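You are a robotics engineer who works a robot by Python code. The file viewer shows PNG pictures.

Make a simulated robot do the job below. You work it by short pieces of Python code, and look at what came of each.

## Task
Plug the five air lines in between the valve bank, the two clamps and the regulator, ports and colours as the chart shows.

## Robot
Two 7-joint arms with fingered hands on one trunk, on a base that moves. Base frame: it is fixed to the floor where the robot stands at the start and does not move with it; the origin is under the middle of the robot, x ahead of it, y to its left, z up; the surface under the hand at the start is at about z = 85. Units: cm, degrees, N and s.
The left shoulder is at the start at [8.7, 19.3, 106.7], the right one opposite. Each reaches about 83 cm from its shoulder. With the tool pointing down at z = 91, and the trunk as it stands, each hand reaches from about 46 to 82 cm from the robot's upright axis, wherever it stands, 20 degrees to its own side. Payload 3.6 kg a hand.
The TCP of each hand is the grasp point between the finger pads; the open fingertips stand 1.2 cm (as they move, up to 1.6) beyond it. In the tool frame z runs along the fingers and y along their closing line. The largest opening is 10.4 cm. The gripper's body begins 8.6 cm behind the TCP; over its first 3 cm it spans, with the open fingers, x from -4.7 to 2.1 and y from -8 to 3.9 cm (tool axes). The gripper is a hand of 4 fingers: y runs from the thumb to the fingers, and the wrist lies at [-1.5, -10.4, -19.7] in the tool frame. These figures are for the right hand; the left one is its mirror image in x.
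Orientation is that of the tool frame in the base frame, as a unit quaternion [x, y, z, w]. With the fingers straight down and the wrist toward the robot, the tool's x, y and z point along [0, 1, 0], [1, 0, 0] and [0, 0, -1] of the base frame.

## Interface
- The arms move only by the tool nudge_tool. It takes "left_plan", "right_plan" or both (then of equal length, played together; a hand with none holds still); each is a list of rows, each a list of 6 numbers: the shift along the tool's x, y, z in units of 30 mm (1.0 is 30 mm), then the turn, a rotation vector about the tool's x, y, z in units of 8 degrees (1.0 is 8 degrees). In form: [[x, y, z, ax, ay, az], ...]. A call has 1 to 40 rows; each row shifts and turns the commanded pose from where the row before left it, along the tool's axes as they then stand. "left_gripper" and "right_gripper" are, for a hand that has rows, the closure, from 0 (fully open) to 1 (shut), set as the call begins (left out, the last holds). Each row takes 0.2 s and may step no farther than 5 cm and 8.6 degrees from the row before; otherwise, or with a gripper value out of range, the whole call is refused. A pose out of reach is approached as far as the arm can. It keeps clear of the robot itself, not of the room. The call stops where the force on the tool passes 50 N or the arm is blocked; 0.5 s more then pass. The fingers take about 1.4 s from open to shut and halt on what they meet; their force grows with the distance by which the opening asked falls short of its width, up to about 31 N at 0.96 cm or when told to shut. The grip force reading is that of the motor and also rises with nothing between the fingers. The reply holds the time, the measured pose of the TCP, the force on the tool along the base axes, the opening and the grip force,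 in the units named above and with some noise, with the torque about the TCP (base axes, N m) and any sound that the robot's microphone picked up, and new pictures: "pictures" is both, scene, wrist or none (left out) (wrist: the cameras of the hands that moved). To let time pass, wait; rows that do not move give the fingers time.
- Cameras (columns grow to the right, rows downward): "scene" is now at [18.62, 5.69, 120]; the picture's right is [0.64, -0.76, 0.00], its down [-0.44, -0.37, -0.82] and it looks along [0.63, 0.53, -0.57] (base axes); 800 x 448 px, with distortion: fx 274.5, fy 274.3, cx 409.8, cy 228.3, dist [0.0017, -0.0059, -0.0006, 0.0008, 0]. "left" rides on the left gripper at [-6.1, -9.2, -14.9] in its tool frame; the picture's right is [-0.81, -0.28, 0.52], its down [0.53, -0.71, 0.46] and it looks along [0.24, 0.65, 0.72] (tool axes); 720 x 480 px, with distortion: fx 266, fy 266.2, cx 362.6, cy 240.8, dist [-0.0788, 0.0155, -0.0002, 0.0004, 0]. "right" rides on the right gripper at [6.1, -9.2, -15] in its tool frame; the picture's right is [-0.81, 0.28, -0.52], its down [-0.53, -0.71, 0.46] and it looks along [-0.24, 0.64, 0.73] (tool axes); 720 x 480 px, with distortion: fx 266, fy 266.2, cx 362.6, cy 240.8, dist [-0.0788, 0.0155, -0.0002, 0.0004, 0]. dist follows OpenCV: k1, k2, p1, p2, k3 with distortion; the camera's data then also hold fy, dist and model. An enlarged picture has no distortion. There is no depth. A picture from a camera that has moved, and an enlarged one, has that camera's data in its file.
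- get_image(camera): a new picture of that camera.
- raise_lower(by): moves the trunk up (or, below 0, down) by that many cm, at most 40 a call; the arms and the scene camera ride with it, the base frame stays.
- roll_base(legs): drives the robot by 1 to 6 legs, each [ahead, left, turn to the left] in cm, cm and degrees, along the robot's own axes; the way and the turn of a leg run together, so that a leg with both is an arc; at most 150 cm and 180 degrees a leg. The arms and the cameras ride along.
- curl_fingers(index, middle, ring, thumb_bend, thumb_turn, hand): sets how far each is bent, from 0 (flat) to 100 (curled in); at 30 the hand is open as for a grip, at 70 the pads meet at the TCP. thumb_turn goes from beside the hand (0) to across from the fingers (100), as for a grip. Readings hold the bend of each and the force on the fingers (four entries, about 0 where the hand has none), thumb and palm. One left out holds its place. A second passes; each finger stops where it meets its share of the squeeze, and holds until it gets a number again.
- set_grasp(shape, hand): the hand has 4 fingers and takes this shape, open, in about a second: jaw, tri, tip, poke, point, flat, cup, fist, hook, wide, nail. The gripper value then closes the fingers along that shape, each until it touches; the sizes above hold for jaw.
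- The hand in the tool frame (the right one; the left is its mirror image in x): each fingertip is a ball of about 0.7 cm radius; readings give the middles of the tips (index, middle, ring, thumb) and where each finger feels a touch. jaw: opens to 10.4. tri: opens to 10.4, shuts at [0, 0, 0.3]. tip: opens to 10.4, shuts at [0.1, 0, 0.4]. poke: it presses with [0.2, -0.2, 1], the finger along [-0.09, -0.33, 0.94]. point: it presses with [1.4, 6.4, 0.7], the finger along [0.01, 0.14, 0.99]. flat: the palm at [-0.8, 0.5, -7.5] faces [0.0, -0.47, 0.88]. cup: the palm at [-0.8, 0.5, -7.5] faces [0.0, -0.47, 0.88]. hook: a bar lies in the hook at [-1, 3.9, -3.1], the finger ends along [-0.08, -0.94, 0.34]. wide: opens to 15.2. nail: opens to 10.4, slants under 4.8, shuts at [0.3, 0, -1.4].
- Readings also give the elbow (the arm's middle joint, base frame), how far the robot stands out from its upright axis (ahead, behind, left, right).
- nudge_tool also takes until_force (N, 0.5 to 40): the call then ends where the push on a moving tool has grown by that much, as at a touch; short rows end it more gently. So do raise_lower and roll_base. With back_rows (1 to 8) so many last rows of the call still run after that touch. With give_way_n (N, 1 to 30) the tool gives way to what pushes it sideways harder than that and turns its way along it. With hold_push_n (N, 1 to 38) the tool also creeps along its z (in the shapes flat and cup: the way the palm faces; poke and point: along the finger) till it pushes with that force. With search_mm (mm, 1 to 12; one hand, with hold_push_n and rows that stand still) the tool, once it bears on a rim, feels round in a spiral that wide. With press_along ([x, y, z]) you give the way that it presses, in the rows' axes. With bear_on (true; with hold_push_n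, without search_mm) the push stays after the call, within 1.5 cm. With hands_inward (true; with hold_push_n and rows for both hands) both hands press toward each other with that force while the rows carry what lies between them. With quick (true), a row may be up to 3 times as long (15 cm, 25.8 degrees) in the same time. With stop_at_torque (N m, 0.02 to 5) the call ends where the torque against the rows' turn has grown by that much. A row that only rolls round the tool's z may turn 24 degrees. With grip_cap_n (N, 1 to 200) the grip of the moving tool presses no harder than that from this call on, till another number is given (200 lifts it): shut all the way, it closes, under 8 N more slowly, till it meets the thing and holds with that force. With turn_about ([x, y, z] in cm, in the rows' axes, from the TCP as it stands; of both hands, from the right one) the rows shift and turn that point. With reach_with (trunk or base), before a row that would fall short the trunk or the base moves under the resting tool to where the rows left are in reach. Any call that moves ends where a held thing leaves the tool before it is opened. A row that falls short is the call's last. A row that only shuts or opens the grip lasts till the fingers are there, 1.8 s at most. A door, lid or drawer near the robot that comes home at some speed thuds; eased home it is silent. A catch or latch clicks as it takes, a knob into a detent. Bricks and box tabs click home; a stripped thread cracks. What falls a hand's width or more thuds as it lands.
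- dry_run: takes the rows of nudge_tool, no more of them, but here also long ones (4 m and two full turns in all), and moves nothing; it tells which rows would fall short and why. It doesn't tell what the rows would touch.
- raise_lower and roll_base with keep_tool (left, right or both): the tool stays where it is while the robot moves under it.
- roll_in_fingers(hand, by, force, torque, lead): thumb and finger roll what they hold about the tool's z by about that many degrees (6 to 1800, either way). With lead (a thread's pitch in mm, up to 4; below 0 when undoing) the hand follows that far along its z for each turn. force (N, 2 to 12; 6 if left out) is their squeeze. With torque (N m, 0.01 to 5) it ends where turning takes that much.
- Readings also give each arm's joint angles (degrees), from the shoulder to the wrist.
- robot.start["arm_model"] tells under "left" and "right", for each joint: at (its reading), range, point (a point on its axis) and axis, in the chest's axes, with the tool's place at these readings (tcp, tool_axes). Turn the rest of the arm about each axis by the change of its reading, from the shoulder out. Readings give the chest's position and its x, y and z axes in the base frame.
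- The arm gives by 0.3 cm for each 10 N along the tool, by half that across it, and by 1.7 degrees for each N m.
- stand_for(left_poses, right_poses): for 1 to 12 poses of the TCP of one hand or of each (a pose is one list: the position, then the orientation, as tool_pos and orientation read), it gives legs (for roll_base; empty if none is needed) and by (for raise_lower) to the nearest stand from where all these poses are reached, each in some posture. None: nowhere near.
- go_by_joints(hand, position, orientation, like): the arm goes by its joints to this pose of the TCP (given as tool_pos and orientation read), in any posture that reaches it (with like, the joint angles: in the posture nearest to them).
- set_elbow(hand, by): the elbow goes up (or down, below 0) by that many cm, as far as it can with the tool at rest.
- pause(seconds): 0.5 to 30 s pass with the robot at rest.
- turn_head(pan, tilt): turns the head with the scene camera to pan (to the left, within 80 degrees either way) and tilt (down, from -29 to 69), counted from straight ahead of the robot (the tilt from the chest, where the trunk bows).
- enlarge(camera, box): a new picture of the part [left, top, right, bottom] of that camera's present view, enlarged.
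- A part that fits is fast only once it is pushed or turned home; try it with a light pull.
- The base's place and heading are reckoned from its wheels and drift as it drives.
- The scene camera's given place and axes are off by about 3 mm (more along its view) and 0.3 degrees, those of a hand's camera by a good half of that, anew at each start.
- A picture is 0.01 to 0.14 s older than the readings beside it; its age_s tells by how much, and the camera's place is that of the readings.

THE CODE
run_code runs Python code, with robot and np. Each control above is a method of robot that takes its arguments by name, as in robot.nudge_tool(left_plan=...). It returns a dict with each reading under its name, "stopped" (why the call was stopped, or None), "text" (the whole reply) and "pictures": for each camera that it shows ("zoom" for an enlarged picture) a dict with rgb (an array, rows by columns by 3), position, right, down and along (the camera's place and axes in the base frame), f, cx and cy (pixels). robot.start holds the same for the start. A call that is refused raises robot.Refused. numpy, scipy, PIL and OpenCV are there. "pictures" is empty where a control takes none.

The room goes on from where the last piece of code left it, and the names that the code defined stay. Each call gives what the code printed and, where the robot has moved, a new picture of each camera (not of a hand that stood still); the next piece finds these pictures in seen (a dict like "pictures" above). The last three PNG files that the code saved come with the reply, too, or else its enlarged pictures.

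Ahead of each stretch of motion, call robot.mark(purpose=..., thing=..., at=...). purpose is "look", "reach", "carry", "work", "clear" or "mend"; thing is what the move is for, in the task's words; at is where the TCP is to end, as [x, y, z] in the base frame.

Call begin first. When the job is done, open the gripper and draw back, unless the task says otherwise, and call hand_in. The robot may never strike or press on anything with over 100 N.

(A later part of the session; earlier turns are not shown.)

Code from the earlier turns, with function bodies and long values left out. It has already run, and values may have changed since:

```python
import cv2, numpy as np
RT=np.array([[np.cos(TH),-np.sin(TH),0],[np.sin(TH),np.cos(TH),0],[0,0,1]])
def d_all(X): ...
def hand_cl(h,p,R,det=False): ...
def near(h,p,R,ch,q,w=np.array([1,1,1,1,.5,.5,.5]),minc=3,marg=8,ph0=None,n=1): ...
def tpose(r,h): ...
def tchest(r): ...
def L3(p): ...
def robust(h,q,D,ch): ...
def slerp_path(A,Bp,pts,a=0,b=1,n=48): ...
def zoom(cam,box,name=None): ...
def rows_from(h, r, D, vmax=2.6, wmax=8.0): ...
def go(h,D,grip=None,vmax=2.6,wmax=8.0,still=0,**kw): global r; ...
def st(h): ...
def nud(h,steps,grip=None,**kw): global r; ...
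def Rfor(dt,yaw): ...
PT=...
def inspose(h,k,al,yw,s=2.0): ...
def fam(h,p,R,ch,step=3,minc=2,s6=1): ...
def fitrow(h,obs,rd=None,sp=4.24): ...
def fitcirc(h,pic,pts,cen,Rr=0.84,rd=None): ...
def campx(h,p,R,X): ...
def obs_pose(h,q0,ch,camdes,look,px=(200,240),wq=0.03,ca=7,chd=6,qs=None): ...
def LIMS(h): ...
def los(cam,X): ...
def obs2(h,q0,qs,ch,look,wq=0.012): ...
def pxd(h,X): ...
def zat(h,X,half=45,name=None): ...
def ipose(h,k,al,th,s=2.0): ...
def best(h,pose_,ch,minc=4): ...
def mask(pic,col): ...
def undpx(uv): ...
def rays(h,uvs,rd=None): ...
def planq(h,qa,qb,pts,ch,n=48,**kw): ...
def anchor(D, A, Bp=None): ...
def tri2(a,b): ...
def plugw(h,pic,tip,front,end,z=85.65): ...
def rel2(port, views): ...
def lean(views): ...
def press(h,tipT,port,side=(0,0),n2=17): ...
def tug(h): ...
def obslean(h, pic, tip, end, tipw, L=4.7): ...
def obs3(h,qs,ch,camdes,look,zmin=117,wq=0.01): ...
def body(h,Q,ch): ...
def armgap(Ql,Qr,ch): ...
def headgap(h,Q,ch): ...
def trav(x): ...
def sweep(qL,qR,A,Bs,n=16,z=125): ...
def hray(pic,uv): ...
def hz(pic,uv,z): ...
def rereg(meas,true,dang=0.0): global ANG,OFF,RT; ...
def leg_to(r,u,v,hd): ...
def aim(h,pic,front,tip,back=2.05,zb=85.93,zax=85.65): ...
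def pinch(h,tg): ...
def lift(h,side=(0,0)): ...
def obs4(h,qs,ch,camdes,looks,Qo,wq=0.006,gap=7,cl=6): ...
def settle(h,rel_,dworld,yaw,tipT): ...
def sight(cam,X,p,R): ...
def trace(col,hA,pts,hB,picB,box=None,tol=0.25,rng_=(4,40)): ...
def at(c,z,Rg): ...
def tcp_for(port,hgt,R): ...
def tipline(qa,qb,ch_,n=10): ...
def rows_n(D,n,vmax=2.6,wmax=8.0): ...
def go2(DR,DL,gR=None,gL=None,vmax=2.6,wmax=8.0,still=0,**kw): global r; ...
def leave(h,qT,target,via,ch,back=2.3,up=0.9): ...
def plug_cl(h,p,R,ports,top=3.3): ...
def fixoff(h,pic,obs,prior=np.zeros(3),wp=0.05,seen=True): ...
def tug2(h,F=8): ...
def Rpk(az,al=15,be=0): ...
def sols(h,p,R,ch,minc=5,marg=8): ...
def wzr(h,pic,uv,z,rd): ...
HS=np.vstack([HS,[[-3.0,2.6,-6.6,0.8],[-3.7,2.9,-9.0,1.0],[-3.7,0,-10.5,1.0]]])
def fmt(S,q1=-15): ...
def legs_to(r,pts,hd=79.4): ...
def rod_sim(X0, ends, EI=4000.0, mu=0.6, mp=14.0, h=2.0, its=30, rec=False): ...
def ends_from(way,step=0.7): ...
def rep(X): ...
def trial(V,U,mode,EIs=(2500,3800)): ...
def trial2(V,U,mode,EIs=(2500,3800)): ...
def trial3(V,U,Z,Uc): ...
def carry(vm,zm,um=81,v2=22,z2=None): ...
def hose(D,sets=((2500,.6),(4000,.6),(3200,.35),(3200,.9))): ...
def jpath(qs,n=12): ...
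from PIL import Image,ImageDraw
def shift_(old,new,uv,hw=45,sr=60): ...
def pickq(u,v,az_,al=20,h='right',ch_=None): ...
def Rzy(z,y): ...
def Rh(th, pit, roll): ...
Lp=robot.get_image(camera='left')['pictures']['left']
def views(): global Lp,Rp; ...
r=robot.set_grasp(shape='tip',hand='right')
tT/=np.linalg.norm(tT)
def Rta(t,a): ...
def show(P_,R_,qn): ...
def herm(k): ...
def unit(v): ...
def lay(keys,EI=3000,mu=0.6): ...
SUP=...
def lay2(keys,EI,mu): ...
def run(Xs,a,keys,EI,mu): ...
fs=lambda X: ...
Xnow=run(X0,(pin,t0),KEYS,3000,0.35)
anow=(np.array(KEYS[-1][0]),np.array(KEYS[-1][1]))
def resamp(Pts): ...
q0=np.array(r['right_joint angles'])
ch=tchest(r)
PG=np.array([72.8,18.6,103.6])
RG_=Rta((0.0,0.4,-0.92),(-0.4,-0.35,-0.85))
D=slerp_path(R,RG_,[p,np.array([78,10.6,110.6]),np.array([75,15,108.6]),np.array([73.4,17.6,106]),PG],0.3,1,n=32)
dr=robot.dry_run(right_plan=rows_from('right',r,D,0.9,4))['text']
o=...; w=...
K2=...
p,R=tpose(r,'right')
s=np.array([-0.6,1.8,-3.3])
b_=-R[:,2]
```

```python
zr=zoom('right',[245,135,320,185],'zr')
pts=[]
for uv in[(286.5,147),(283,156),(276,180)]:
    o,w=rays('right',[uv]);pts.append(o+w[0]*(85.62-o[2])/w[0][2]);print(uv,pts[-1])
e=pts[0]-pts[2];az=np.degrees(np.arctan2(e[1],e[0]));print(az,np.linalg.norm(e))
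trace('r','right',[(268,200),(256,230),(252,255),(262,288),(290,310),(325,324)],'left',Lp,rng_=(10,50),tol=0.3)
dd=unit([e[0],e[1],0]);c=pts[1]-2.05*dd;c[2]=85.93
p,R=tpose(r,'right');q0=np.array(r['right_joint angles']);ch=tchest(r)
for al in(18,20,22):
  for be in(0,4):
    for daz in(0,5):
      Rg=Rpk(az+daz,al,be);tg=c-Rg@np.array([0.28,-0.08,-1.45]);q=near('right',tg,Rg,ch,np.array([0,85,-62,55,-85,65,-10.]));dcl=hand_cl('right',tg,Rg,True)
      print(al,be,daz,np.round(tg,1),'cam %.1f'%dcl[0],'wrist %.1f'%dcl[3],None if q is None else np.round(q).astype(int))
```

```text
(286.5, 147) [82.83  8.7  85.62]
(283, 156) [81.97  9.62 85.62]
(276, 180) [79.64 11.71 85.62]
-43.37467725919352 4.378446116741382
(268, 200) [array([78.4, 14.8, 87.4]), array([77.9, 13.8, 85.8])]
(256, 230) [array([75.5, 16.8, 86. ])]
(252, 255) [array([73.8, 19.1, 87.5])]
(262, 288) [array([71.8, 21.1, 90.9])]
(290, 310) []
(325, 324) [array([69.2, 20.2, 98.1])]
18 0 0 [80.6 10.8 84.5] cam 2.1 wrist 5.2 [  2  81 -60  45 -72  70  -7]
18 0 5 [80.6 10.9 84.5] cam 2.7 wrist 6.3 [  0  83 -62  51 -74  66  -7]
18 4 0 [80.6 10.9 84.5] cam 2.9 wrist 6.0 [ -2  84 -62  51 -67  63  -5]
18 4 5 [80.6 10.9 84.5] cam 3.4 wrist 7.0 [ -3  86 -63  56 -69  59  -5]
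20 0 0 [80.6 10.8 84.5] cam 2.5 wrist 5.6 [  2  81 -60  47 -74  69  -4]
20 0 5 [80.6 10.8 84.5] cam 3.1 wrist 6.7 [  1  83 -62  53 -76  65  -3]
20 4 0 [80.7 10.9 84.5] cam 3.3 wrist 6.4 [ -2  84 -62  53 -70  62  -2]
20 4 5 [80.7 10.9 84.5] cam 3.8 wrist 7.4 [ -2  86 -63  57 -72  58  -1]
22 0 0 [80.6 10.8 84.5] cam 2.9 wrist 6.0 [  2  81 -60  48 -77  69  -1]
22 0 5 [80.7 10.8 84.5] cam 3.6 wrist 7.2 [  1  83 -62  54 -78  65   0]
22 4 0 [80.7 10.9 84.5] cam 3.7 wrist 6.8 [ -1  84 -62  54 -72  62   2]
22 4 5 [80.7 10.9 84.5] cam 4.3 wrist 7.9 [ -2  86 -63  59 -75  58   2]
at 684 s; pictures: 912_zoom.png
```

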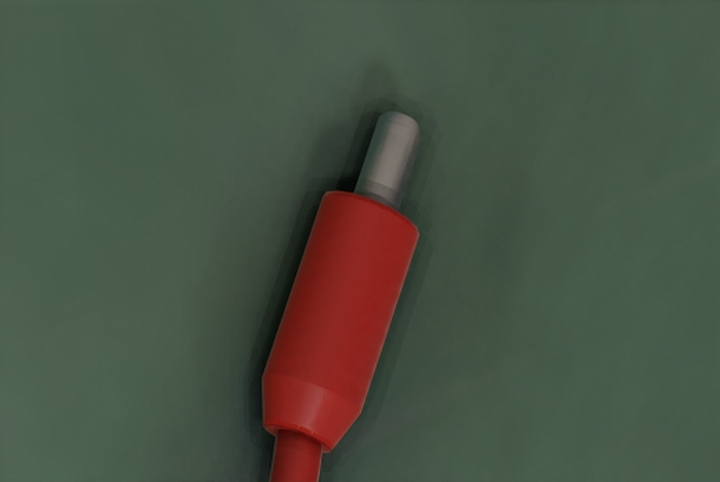

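```python
Rg=Rpk(az,20,0);tg=c-Rg@np.array([0.28,-0.08,-1.45]);hov=tg+[0,0,2.5]
qT=near('right',hov,Rg,ch,np.array([0,85,-62,55,-76,68,-5.]))
D,Q=planq('right',q0,qT,[p,np.array([77.5,17.5,100]),np.array([79.7,13.5,94.5]),np.array([80.5,11.3,90]),hov],ch)
D=anchor(D,(p,R),(hov,Rg));robust('right',q0,D,ch)
HP=np.vstack([SUP[::3],[[75.5,16.8,86],[73.8,19.1,87.5],[71.8,21.1,90.9],[70,21.3,95],[69.2,20.2,98.1],[70,16,102],[72,11,105],[73.5,4,107.2]]])
o_=[]
for i in range(0,49,6):
    a,b=D[i];X=a+HS[:,:3]@b.T;dd_=np.linalg.norm(X[:,None]-HP[None],axis=2)-HS[:,3:4]-0.3
    print(np.round(a,1),np.round(Q[i]).astype(int),'hose %.1f'%dd_.min(),'env %.1f'%hand_cl('right',a,b));o_.append(hand_cl('right',a,b))
dr=robot.dry_run(right_plan=rows_from('right',r,D))['text'];print(dr[:60])
if dr.startswith('every') and min(o_)>1.8:
    robot.mark(purpose='reach',thing='free plug of the red air line',at=L3(tg))
    r=robot.set_grasp(shape='nail',hand='right');st('right')
    go('right',D,grip=0.8,still=1,grip_cap_n=20)
    pk=zoom('right',[290,215,440,315],'pk')
```

```text
end [-16  86 -43  54 -73  69  -2] [ 62.  20. 126.] min arm 6.9 hand 2.3 maxerr [0. 0.]
  end [ -4  87 -57  54 -71  68  -2] [ 62.  21. 126.] min arm 6.9 hand 2.3 maxerr [0. 0.]
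  end [-38  80  -9  54 -86  76  -1] [ 62.  18. 125.] min arm 6.9 hand 2.3 maxerr [0.4 0.4]
[ 74.9  20.2 103.5] [  0 113 -62  70 -49  80 -94] hose 6.0 env 2.9
[ 76.4  18.9 101.7] [ -1 111 -61  71 -55  77 -83] hose 5.5 env 2.6
[77.6 17.5 99.9] [ -1 110 -61  73 -61  73 -71] hose 5.1 env 2.4
[78.4 16.1 98.1] [ -2 108 -62  74 -66  71 -59] hose 4.4 env 2.4
[79.2 14.6 96.1] [ -3 106 -62  74 -70  68 -47] hose 3.5 env 2.4
[79.8 13.3 94. ] [ -3 102 -62  72 -73  67 -35] hose 2.9 env 2.4
[80.1 12.  91.8] [ -3  98 -63  69 -74  66 -23] hose 1.6 env 2.4
[80.4 11.2 89.4] [ -2  93 -62  62 -73  67 -12] hose 3.4 env 2.3
[80.6 10.8 87. ] [  0  87 -62  54 -70  68  -3] hose 4.6 env 2.5
every row is in reach
right fingertips at the last pose, as 
t 684.7 stop None | p [ 74.92  20.16 103.45] F [-0.4 -0.7  0.1] open 9.79 ff 0.1 [0.1, 0.1, 0.0, 0.0, 0.0, 0.1]
   idx [0.04 5.74 0.17] thb [-0.08 -5.95  0.28] q [  0 113 -62  70 -49  80 -94] elb [ 62.  23. 140.]
t 688.1 stop None | p [80.46 10.78 86.84] F [-0.6 -0.3 -0.5] open 2.13 ff 0.0 [0.0, 0.0, 0.0, 0.1, 0.0, 0.1]
   idx [ 0.15  1.76 -1.37] thb [ 0.14 -1.79 -1.52] q [-15  86 -44  54 -73  69  -2] elb [ 62.  20. 126.]
at 688 s; pictures: scene, right, 916_zoom.png
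```

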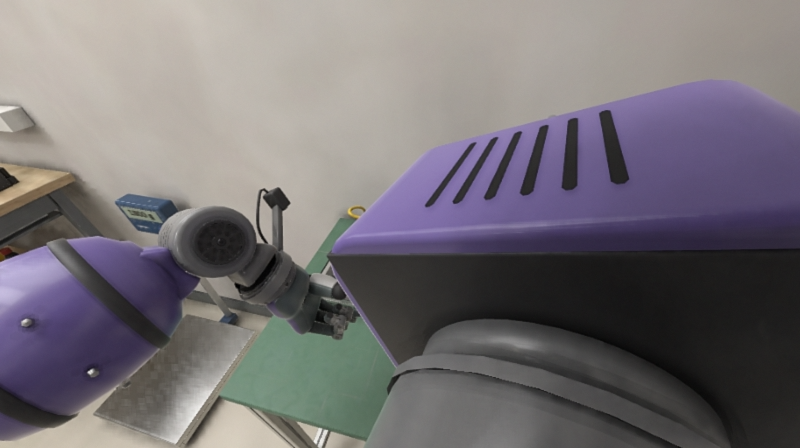

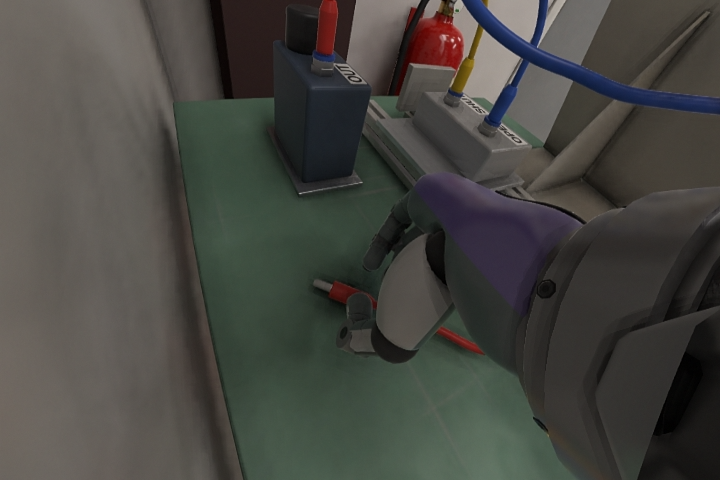

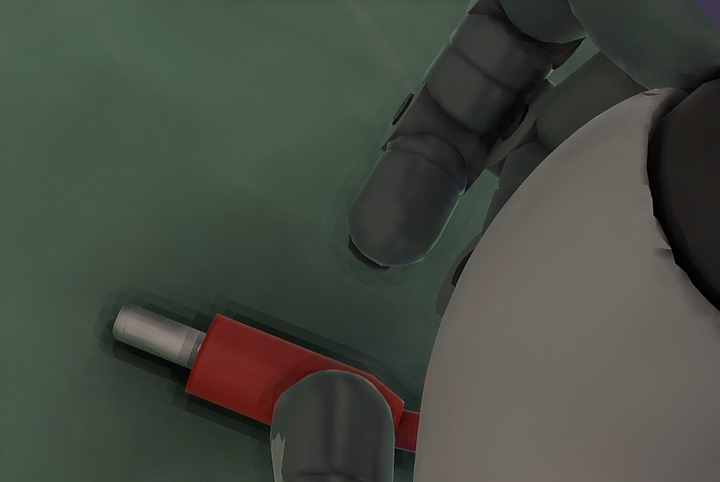

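```python
tg=aim('right',pk,(202,352),(119,322),zb=85.88)
robot.mark(purpose='reach',thing='free plug of the red air line',at=L3(tg))
pinch('right',tg)
h_=zoom('right',[290,230,410,330],'hold')
```

```text
front [81.75  9.52 85.65] az -43.0 len 1.35 TCP [80.36 10.7  84.42] shift [-0.1  -0.08 -2.42]
t 689.2 stop None | p [80.57 10.66 84.55] F [ 0.2 -1.4 -0.6] open 2.13 ff 0.1 [0.0, 0.0, 0.0, 0.0, 0.0, 0.1]
   idx [ 0.15  1.76 -1.37] thb [ 0.14 -1.79 -1.52] q [-10  80 -43  47 -80  72  -3] elb [ 62.  20. 123.]
t 691.2 stop None | p [80.55 10.66 84.55] F [ 0.6 -1.1  0.2] open 0.69 ff 7.8 [6.6, 0.1, 0.1, 0.0, 6.5, 0.0]
   idx [ 0.39  0.92 -1.38] thb [ 0.34 -1.29 -1.55] q [-10  80 -43  47 -80  72  -3] elb [ 61.  20. 123.]
[[0.3, 0.53, -1.3], None, None, [0.21, -0.7, -1.4]]
at 691 s; pictures: scene, right, 920_zoom.png
```

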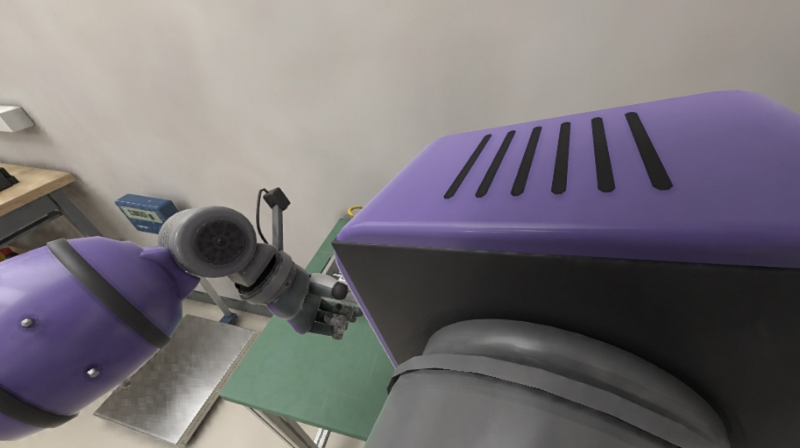

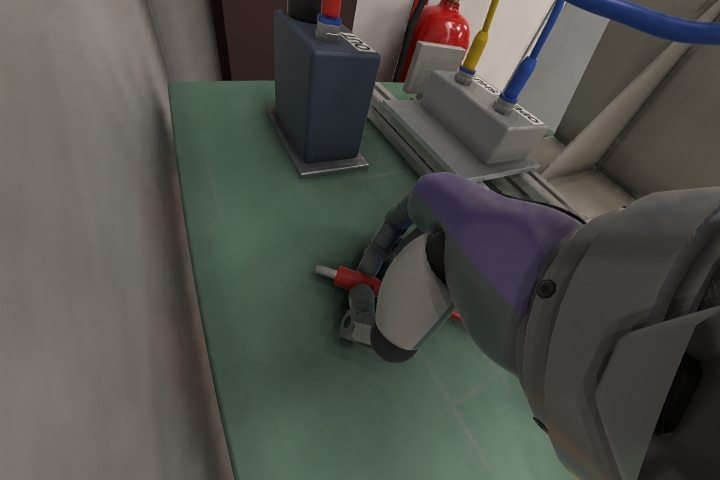

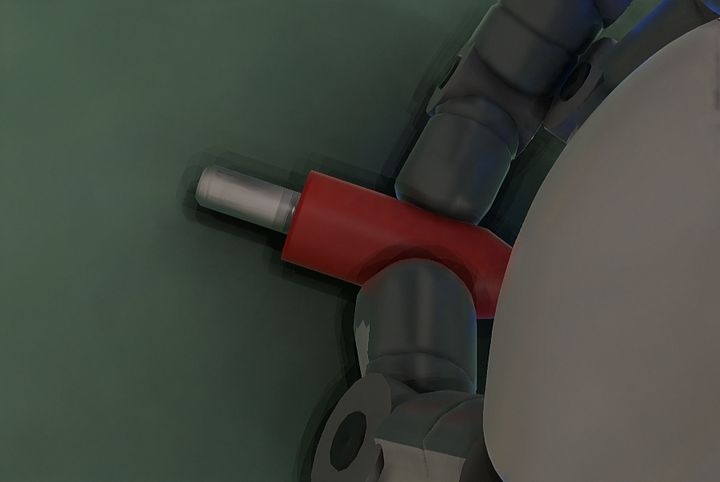

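```python
p,R=tpose(r,'right')
robot.mark(purpose='carry',thing='red air line plug to port P',at=L3(p+[-0.8,0,3.5]))
lift('right',(-0.8,0))
h_=zoom('right',[290,230,410,330],'hold')
```

```text
t 692.8 stop None | p [79.67 10.71 87.85] F [ 0.6 -0.5  0. ] open 0.52 ff 20.6 [17.6, 0.0, 0.1, 0.0, 17.3, 0.0]
   idx [ 0.33  0.93 -1.32] thb [ 0.32 -1.26 -1.51] q [-20  91 -46  60 -67  65  -1] elb [ 63.  21. 129.]
[[0.4, 0.47, -1.12], None, None, [0.41, -0.71, -1.19]]
at 693 s; pictures: scene, right, 923_zoom.png
```

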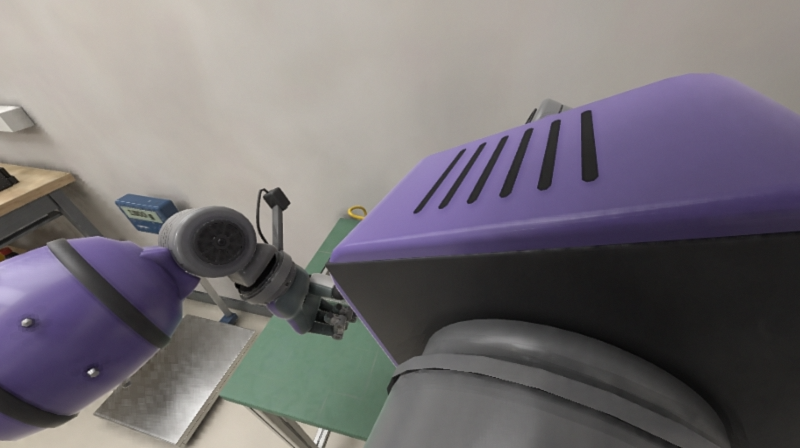

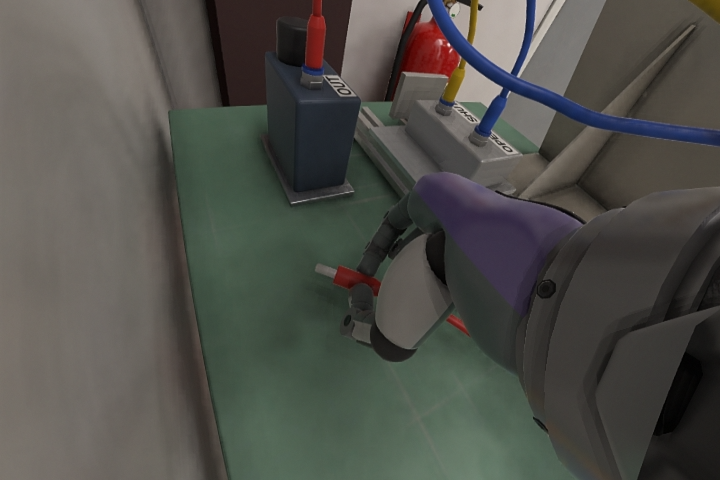

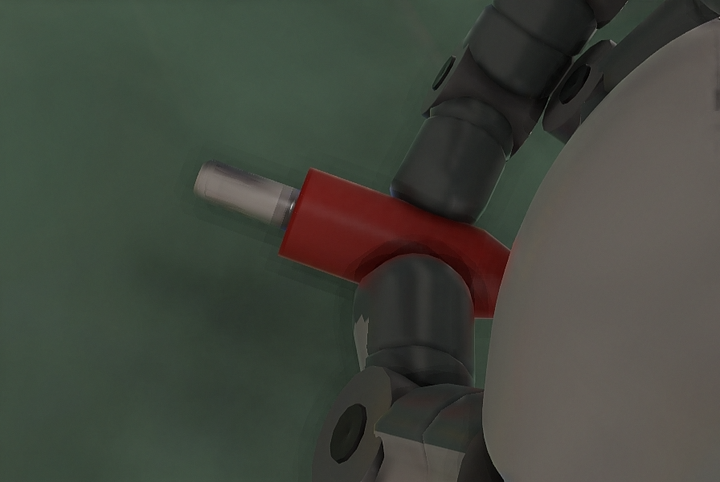

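```python
d=unit([0.94,0.01,0.34]);C=np.array([2.2,0.0,-0.38]);tipT=C+1.44*d
ch=tchest(r);q0=np.array(r['right_joint angles']);p,R=tpose(r,'right')
PP=PT['P']+[0.0,0.4,0];TH=-17;RI=Rfor(d,TH-90);pI=tcp_for(PP,1.4,RI)
x=tcp_for(PP,-1.9,RI);print(near('right',x,RI,ch,np.array([-20,86,-45,57,-42,104,-84.]),marg=4),hand_cl('right',x,RI))
qT=near('right',pI,RI,ch,np.array([-22,94,-48,65,-39,102,-84.]),marg=4);print(qT)
D,Q=planq('right',q0,qT,[p,np.array([76,11.2,89.8]),np.array([70.5,12.7,93.3]),np.array([65,15.2,96.8]),pI],ch)
D=anchor(D,(p,R),(pI,RI));robust('right',q0,D,ch)
e1=min(hand_cl('right',a,b) for a,b in D);e2=min(d_all((a+b@tipT)[None])[0] for a,b in D);print(e1,e2)
dr=robot.dry_run(right_plan=rows_from('right',r,D,2.0,6.5))['text'];print(dr[:60])
if dr.startswith('every') and e1>2 and e2>1.2:
    robot.mark(purpose='carry',thing='red air line plug to port P',at=L3(pI))
    go('right',D,vmax=2.0,wmax=6.5,still=1);print(r.get('right_touch'))
    p3=zoom('right',[255,215,390,305],'p3')
    o3=zat('left',PT['P']+[0,0,2],22,'o3')
    _=zat('left',np.array([66,13,100]),110,'oR')
```

```text
[-15.19  81.68 -43.5   51.59 -46.63 110.55 -82.72] 0.4394416181304661
[-21.74  90.55 -46.5   59.58 -37.14 106.53 -85.27]
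  end [-17  90 -51  60 -37 107 -85] [ 63.  21. 128.] min arm 8.3 hand 2.8 maxerr [0. 0.]
  end [-19  91 -49  60 -37 107 -85] [ 63.  21. 128.] min arm 8.3 hand 2.8 maxerr [0. 0.]
  end [ -2  90 -65  60 -37 107 -85] [ 63.  21. 128.] min arm 8.3 hand 2.8 maxerr [0. 0.]
2.7742837962748697 1.3799999999999955
every row is in reach
right fingertips at the last pose, as 
t 696.9 stop None | p [60.36 18.18 97.5 ] F [ 0.6  0.1 -0.8] open 0.47 ff 20.0 [18.9, 0.0, 0.1, 0.0, 18.4, 0.0]
   idx [ 0.28  0.94 -1.34] thb [ 0.37 -1.21 -1.51] q [-17  91 -51  60 -37 106 -85] elb [ 63.  21. 128.]
[[0.42, 0.43, -0.95], None, None, [0.42, -0.74, -1.22]]
at 697 s; pictures: scene, right, 927_zoom.png, 928_zoom.png, 929_zoom.png
```

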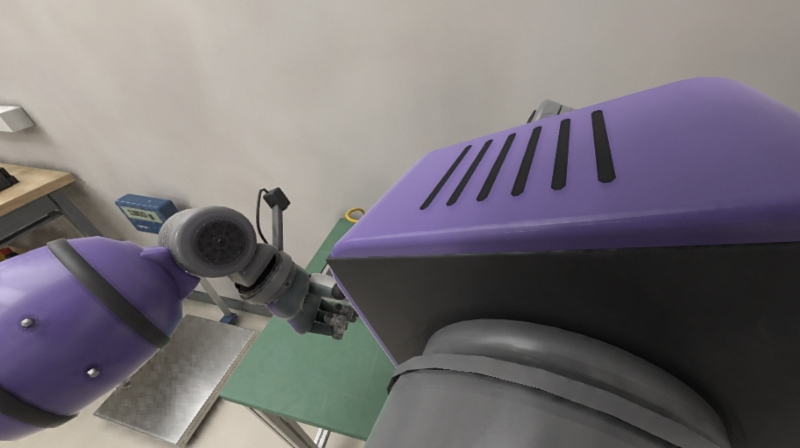

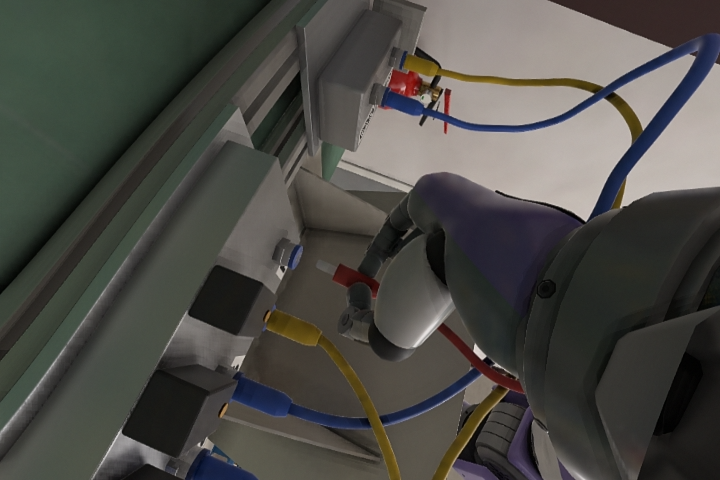

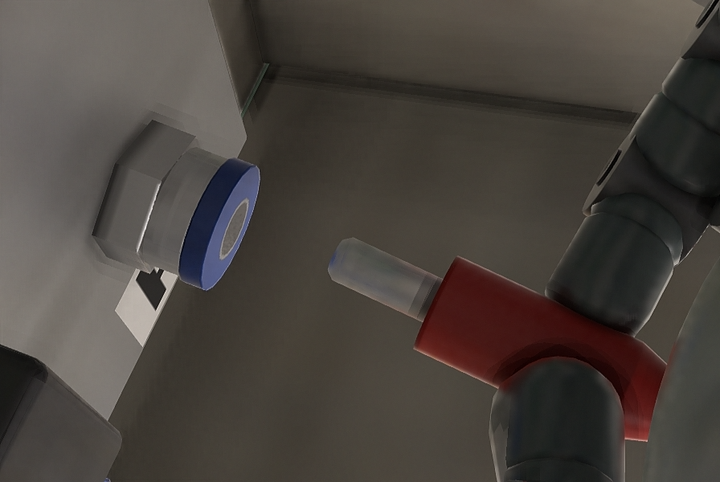

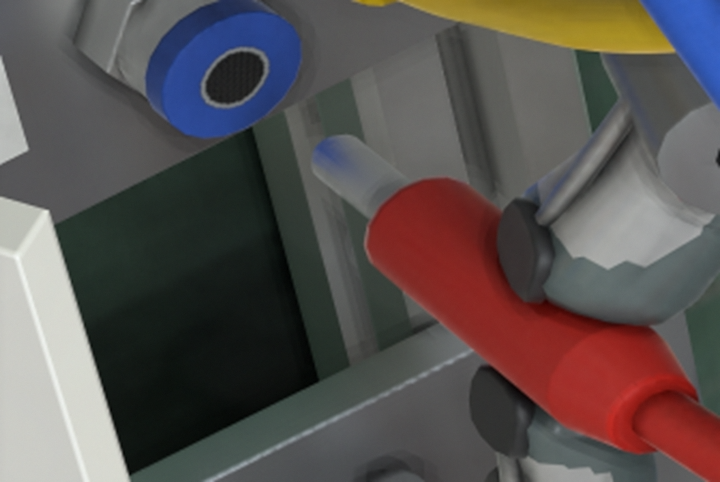

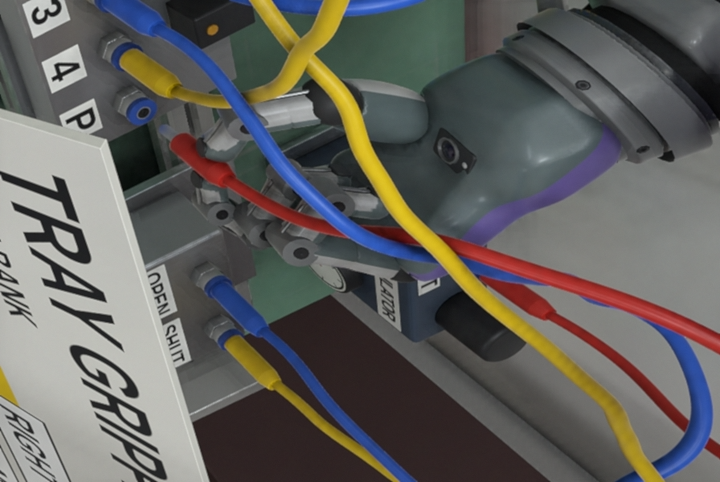

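```python
port=PP.copy()
rl=rel2(port,[('left',o3,(235,77),[(335,158)]),('right',p3,(235,229),[(341,258)])])
dw=lean([('left',o3,(335,158),(655,413)),('right',p3,(341,258),(434,301))])
p,R=tpose(r,'right');print(p+R@tipT-port, R.T@(port+rl[0]-p), R.T@dw)
for f in(1,0.5):
    d_=unit(R.T@(dw*f+np.array([0,0,-1])*(1-f)));R_=Rfor(d_,TH-90);x=tcp_for(PP,-2.0,R_);print(f,near('right',x,R_,ch,np.array([-20,86,-45,57,-42,104,-84.]),marg=1),hand_cl('right',x,R_))
```

```text
rel [ 0.06 -0.14  1.39] miss 0.03
  planes meet at 79 deg; side leans [np.float64(0.2), np.float64(-3.7)] [[-0.9  -0.43  0.  ]
 [-0.25  0.97 -0.07]]
  dir [ 0.03 -0.06 -1.  ]
[-0.11  0.13  1.49] [ 3.72  0.22 -0.09] [0.95 0.06 0.3 ]
1 [-14.4   80.12 -43.5   48.77 -47.4  111.92 -87.43] 0.407586329827031
0.5 [-14.64  80.74 -43.5   49.98 -47.17 111.35 -85.1 ] 0.3803035446455283
at 697 s; pictures: none, as the robot has not moved
```

```python
p,R=tpose(r,'right')
robot.mark(purpose='carry',thing='red air line plug to port P',at=L3(p-rl[0]+[0,0,0.3]))
port,d=settle('right',rl[0],[0.015,-0.055,-1],TH-90,tipT)
p3=zoom('right',[255,215,390,305],'p3')
o3=zat('left',PT['P']+[0,0,1.2],22,'o3')
```

```text
t 698.3 stop None | p [60.41 18.19 96.42] F [ 0.2 -0.1 -0.1] open 0.47 ff 19.8 [19.3, 0.0, 0.0, 0.0, 18.6, 0.1]
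   idx [ 0.28  0.94 -1.34] thb [ 0.37 -1.21 -1.51] q [-16  88 -50  57 -38 107 -88] elb [ 62.  21. 127.]
port [61.35 18.01 92.72] tip [0.06 0.07 0.29]
at 699 s; pictures: scene, right, 932_zoom.png, 933_zoom.png
```

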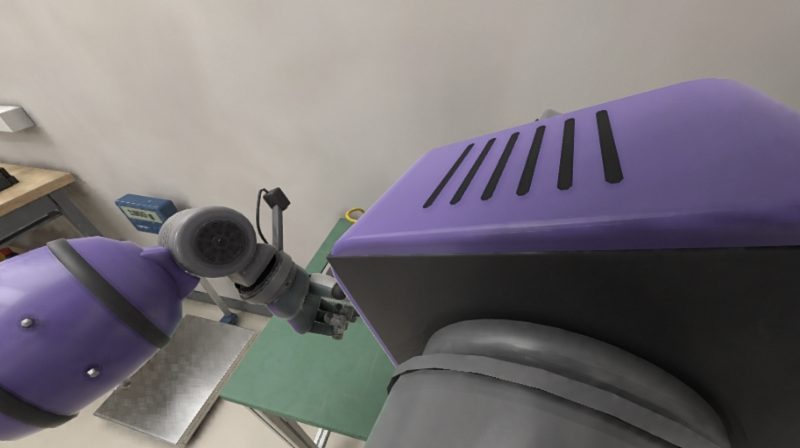

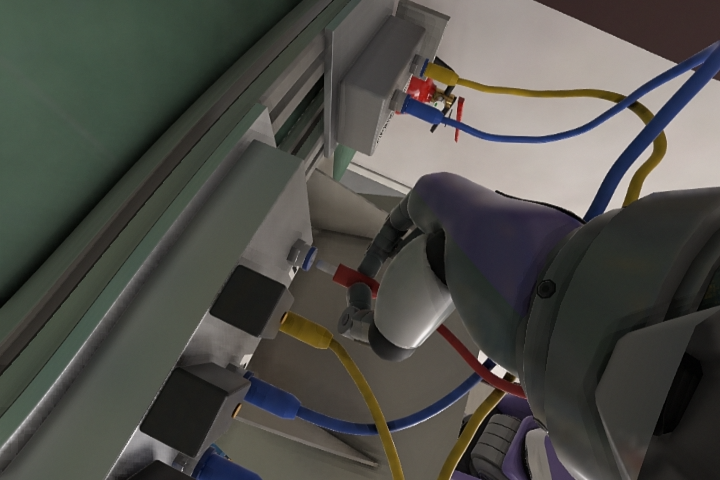

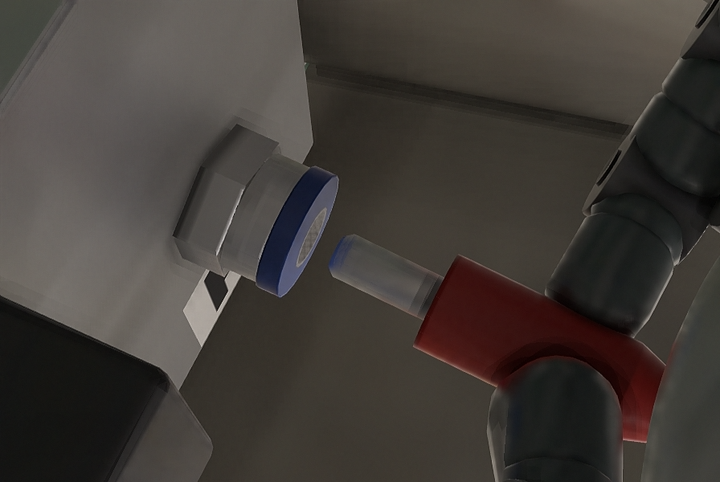

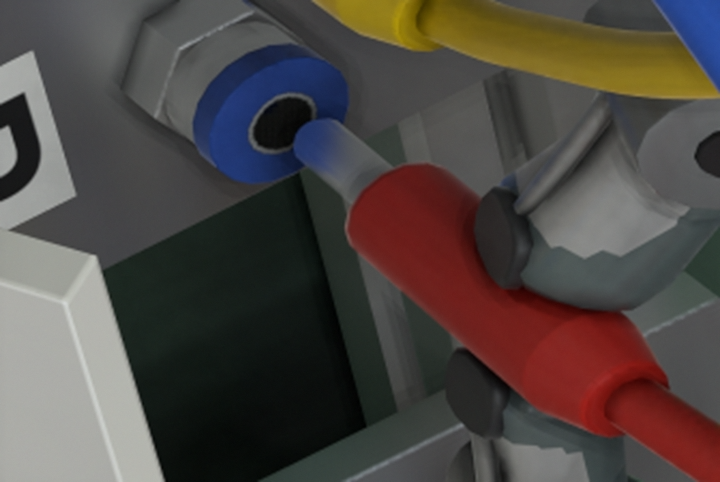

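```python
rl=rel2(port,[('left',o3,(283,122),[(317,142)]),('right',p3,(311,237),[(341,255)])])
p,R=tpose(r,'right');port=p+R@tipT-rl[0];side=-rl[0][:2]
robot.mark(purpose='work',thing='press red air line into port P',at=L3(p+[side[0],side[1],-2.0]))
nud('right',[[side[0]/2,side[1]/2,-0.14]]*2+[[0,0,-0.14]]*4,until_force=5)
def dep_(): 
    p,R=tpose(r,'right');return port[2]-(p+R@tipT)[2]
print('depth %.2f'%dep_())
IM=[]
def snapz(): 
    c_=pxd('right',port+[0,0,0.2]);IM.append(zoom('right',[c_[0]-25,c_[1]-17,c_[0]+26,c_[1]+17]))
def sheet():
    n=len(IM);sh=Image.new('RGB',(3*600,400*((n+2)//3)))
    for i,im in enumerate(IM): sh.paste(Image.fromarray(np.array(im['rgb']).astype('uint8')).resize((600,400)),((i%3)*600,(i//3)*400))
    sh.save('b.png')
if dep_()>0.22:
    for n_ in(5,4,3,3,3):
        nud('right',[[0,0,-0.12]]*n_,until_force=21);print('   depth %.2f'%dep_(),r.get('heard'));snapz()
        if (np.array(r['right_contact_force'])@RT)[2]>19: break
    sheet()
```

```text
rel [0.05 0.05 0.46] miss 0.03
t 700.2 stop None | p [60.32 17.95 95.6 ] F [-0.3 -0.4  2. ] open 0.47 ff 19.5 [20.7, 0.1, 0.1, 0.0, 18.8, 0.0]
   idx [ 0.28  0.94 -1.34] thb [ 0.37 -1.21 -1.51] q [-15  86 -50  55 -40 108 -88] elb [ 62.  20. 126.]
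depth 0.35
t 701.6 stop None | p [60.38 17.95 95.12] F [-0.6 -0.1  5.4] open 0.47 ff 20.1 [21.2, 0.0, 0.1, 0.1, 19.2, 0.0]
   idx [ 0.28  0.94 -1.34] thb [ 0.34 -1.08 -1.47] q [-14  85 -49  54 -42 109 -87] elb [ 62.  20. 125.]
   depth 0.83 None
t 702.8 stop None | p [60.43 17.97 94.78] F [-1.1 -1.3 10.8] open 0.55 ff 19.8 [21.9, 0.1, 0.0, 0.0, 19.4, 0.0]
   idx [ 0.28  0.94 -1.34] thb [ 0.2  -1.3  -1.58] q [-13  84 -49  52 -43 109 -87] elb [ 62.  20. 125.]
   depth 1.17 None
t 703.8 stop None | p [60.47 17.99 94.55] F [ 0.  -1.   9.8] open 0.56 ff 20.3 [22.0, 0.1, 0.0, 0.0, 20.1, 0.0]
   idx [ 0.28  0.94 -1.34] thb [ 0.1  -1.26 -1.52] q [-13  83 -49  52 -44 109 -87] elb [ 62.  20. 124.]
   depth 1.40 None
t 704.8 stop None | p [60.51 18.04 94.11] F [ 0.  -1.3 13.8] open 0.57 ff 19.8 [22.2, 0.1, 0.0, 0.0, 20.1, 0.0]
   idx [ 0.28  0.94 -1.34] thb [ 0.1  -1.26 -1.52] q [-12  82 -49  51 -44 110 -87] elb [ 62.  20. 124.]
   depth 1.84 snap
t 705.6 stop None | p [60.3  17.95 93.99] F [ 0.1 -0.  16.5] open 0.59 ff 20.4 [20.9, 0.0, 0.1, 0.0, 20.6, 0.0]
   idx [ 0.42  0.92 -1.29] thb [-0.05 -1.13 -1.64] q [-12  81 -48  50 -45 110 -87] elb [ 62.  20. 124.]
   depth 1.96 None
at 706 s; pictures: scene, right, b.png
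```

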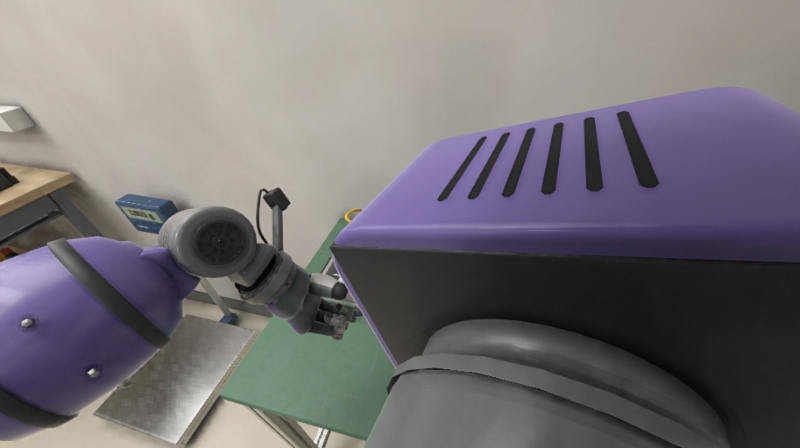

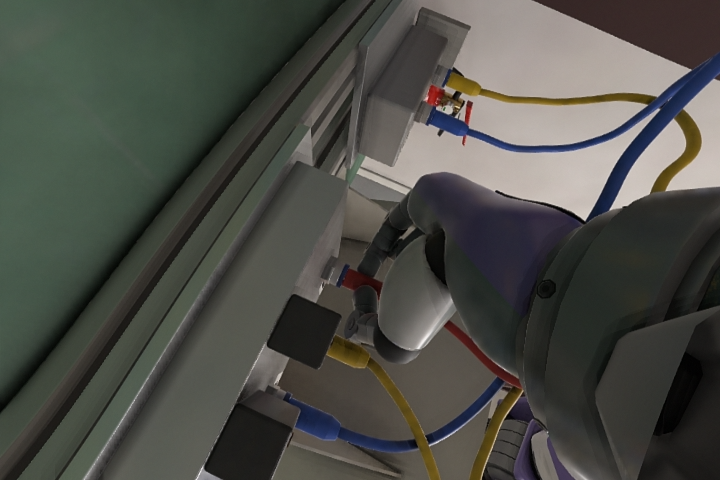

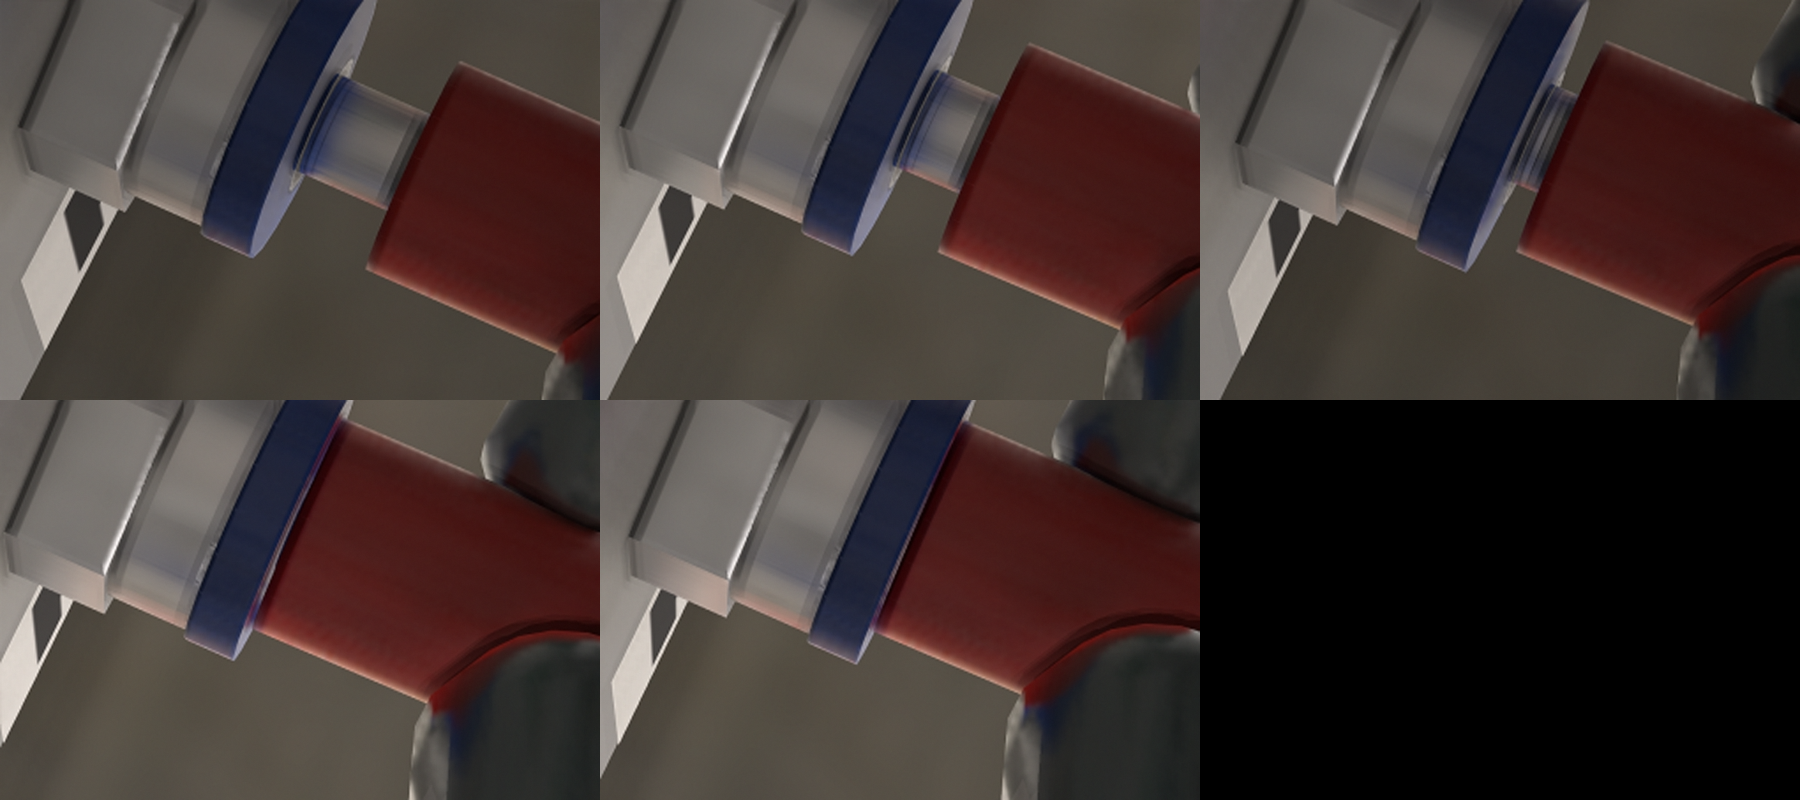

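```python
IM=[]
def snapz(): IM.append(zoom('right',[312,248,363,282]))
def Fz(): return (np.array(r['right_contact_force'])@RT)[2]
p,R=tpose(r,'right')
robot.mark(purpose='work',thing='light pull on red air line at port P',at=L3(p+[0,0,1.2]))
nud('right',[[0,0,0.25]]*4+[[0,0,0]]*2);print('   depth %.2f'%dep_(),r.get('heard'));snapz()
for i in range(5):
    if Fz()<-7.5: break
    nud('right',[[0,0,0.1]]*(3 if Fz()>-2 else 2)+[[0,0,0]]*2);print('   depth %.2f'%dep_(),r.get('heard'));snapz()
sheet()
```

```text
t 706.9 stop None | p [60.25 17.93 94.31] F [ 2.1  1.6 -8.3] open 0.57 ff 20.1 [17.4, 0.0, 0.0, 0.0, 18.6, 0.0]
   idx [ 0.42  0.92 -1.29] thb [ 0.26 -1.29 -1.62] q [-13  83 -49  52 -43 109 -87] elb [ 62.  20. 124.]
   depth 1.64 None
at 707 s; pictures: scene, right, b.png
```

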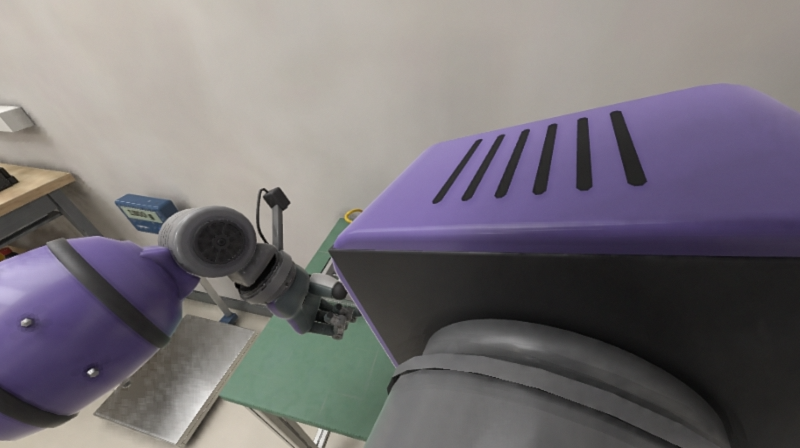

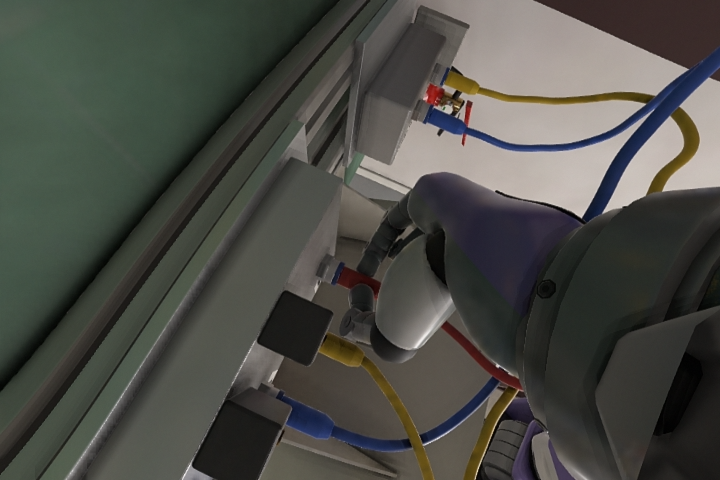

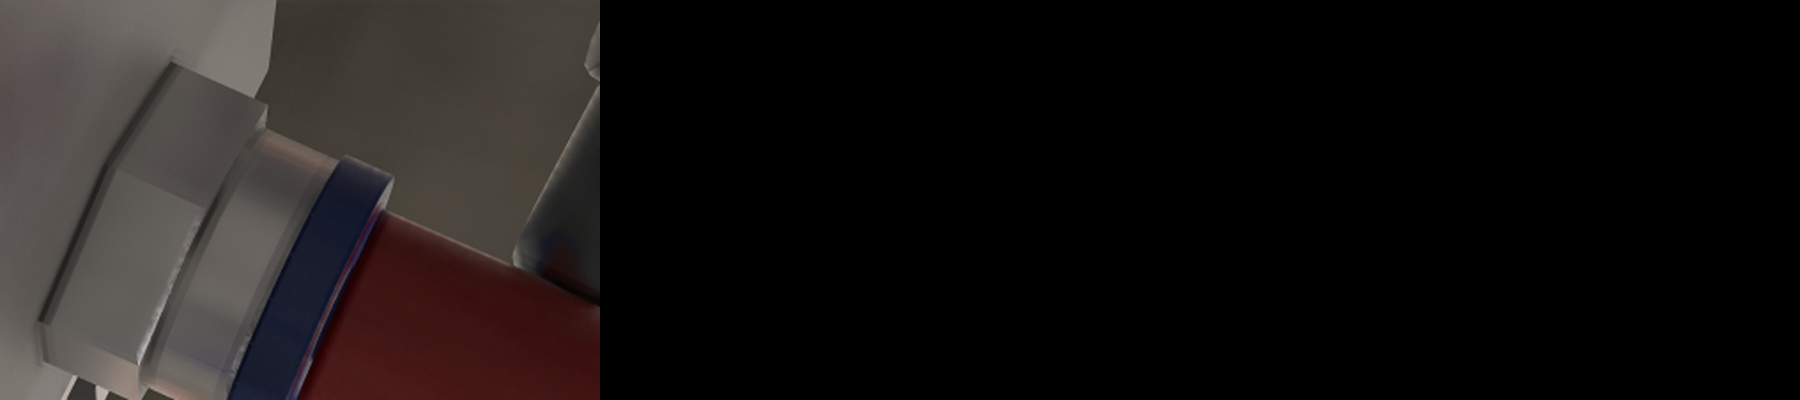

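```python
IM=[]
def snapz(): IM.append(zoom('right',[312,256,363,290]))
snapz();f0=Fz()
for i in range(4):
    nud('right',[[0,0,0.1]]+[[0,0,0]]*2);f=Fz();print('   depth %.2f'%dep_(),r.get('heard'));snapz()
    if f<-13.5 or (f>f0-0.8 and f0<-9): break
    f0=f
sheet()
```

```text
t 707.6 stop None | p [60.32 18.05 94.44] F [ 0.5  0.2 -8.7] open 0.56 ff 20.3 [17.4, 0.0, 0.0, 0.0, 17.8, 0.0]
   idx [ 0.42  0.92 -1.29] thb [ 0.26 -1.29 -1.62] q [-13  83 -49  52 -43 109 -87] elb [ 62.  20. 124.]
   depth 1.52 None
t 708.3 stop None | p [60.22 18.05 94.53] F [ 0.1  0.3 -9.9] open 0.53 ff 20.6 [17.3, 0.0, 0.0, 0.1, 17.5, 0.0]
   idx [ 0.42  0.92 -1.29] thb [ 0.38 -1.18 -1.51] q [-14  83 -49  53 -43 109 -87] elb [ 62.  20. 125.]
   depth 1.43 None
t 709.0 stop None | p [60.23 18.05 94.53] F [ 0.2  1.  -8.8] open 0.53 ff 19.9 [17.3, 0.0, 0.1, 0.1, 17.7, 0.1]
   idx [ 0.42  0.92 -1.29] thb [ 0.38 -1.18 -1.51] q [-14  83 -49  53 -43 109 -87] elb [ 62.  20. 125.]
   depth 1.43 None
at 709 s; pictures: scene, b.png
```

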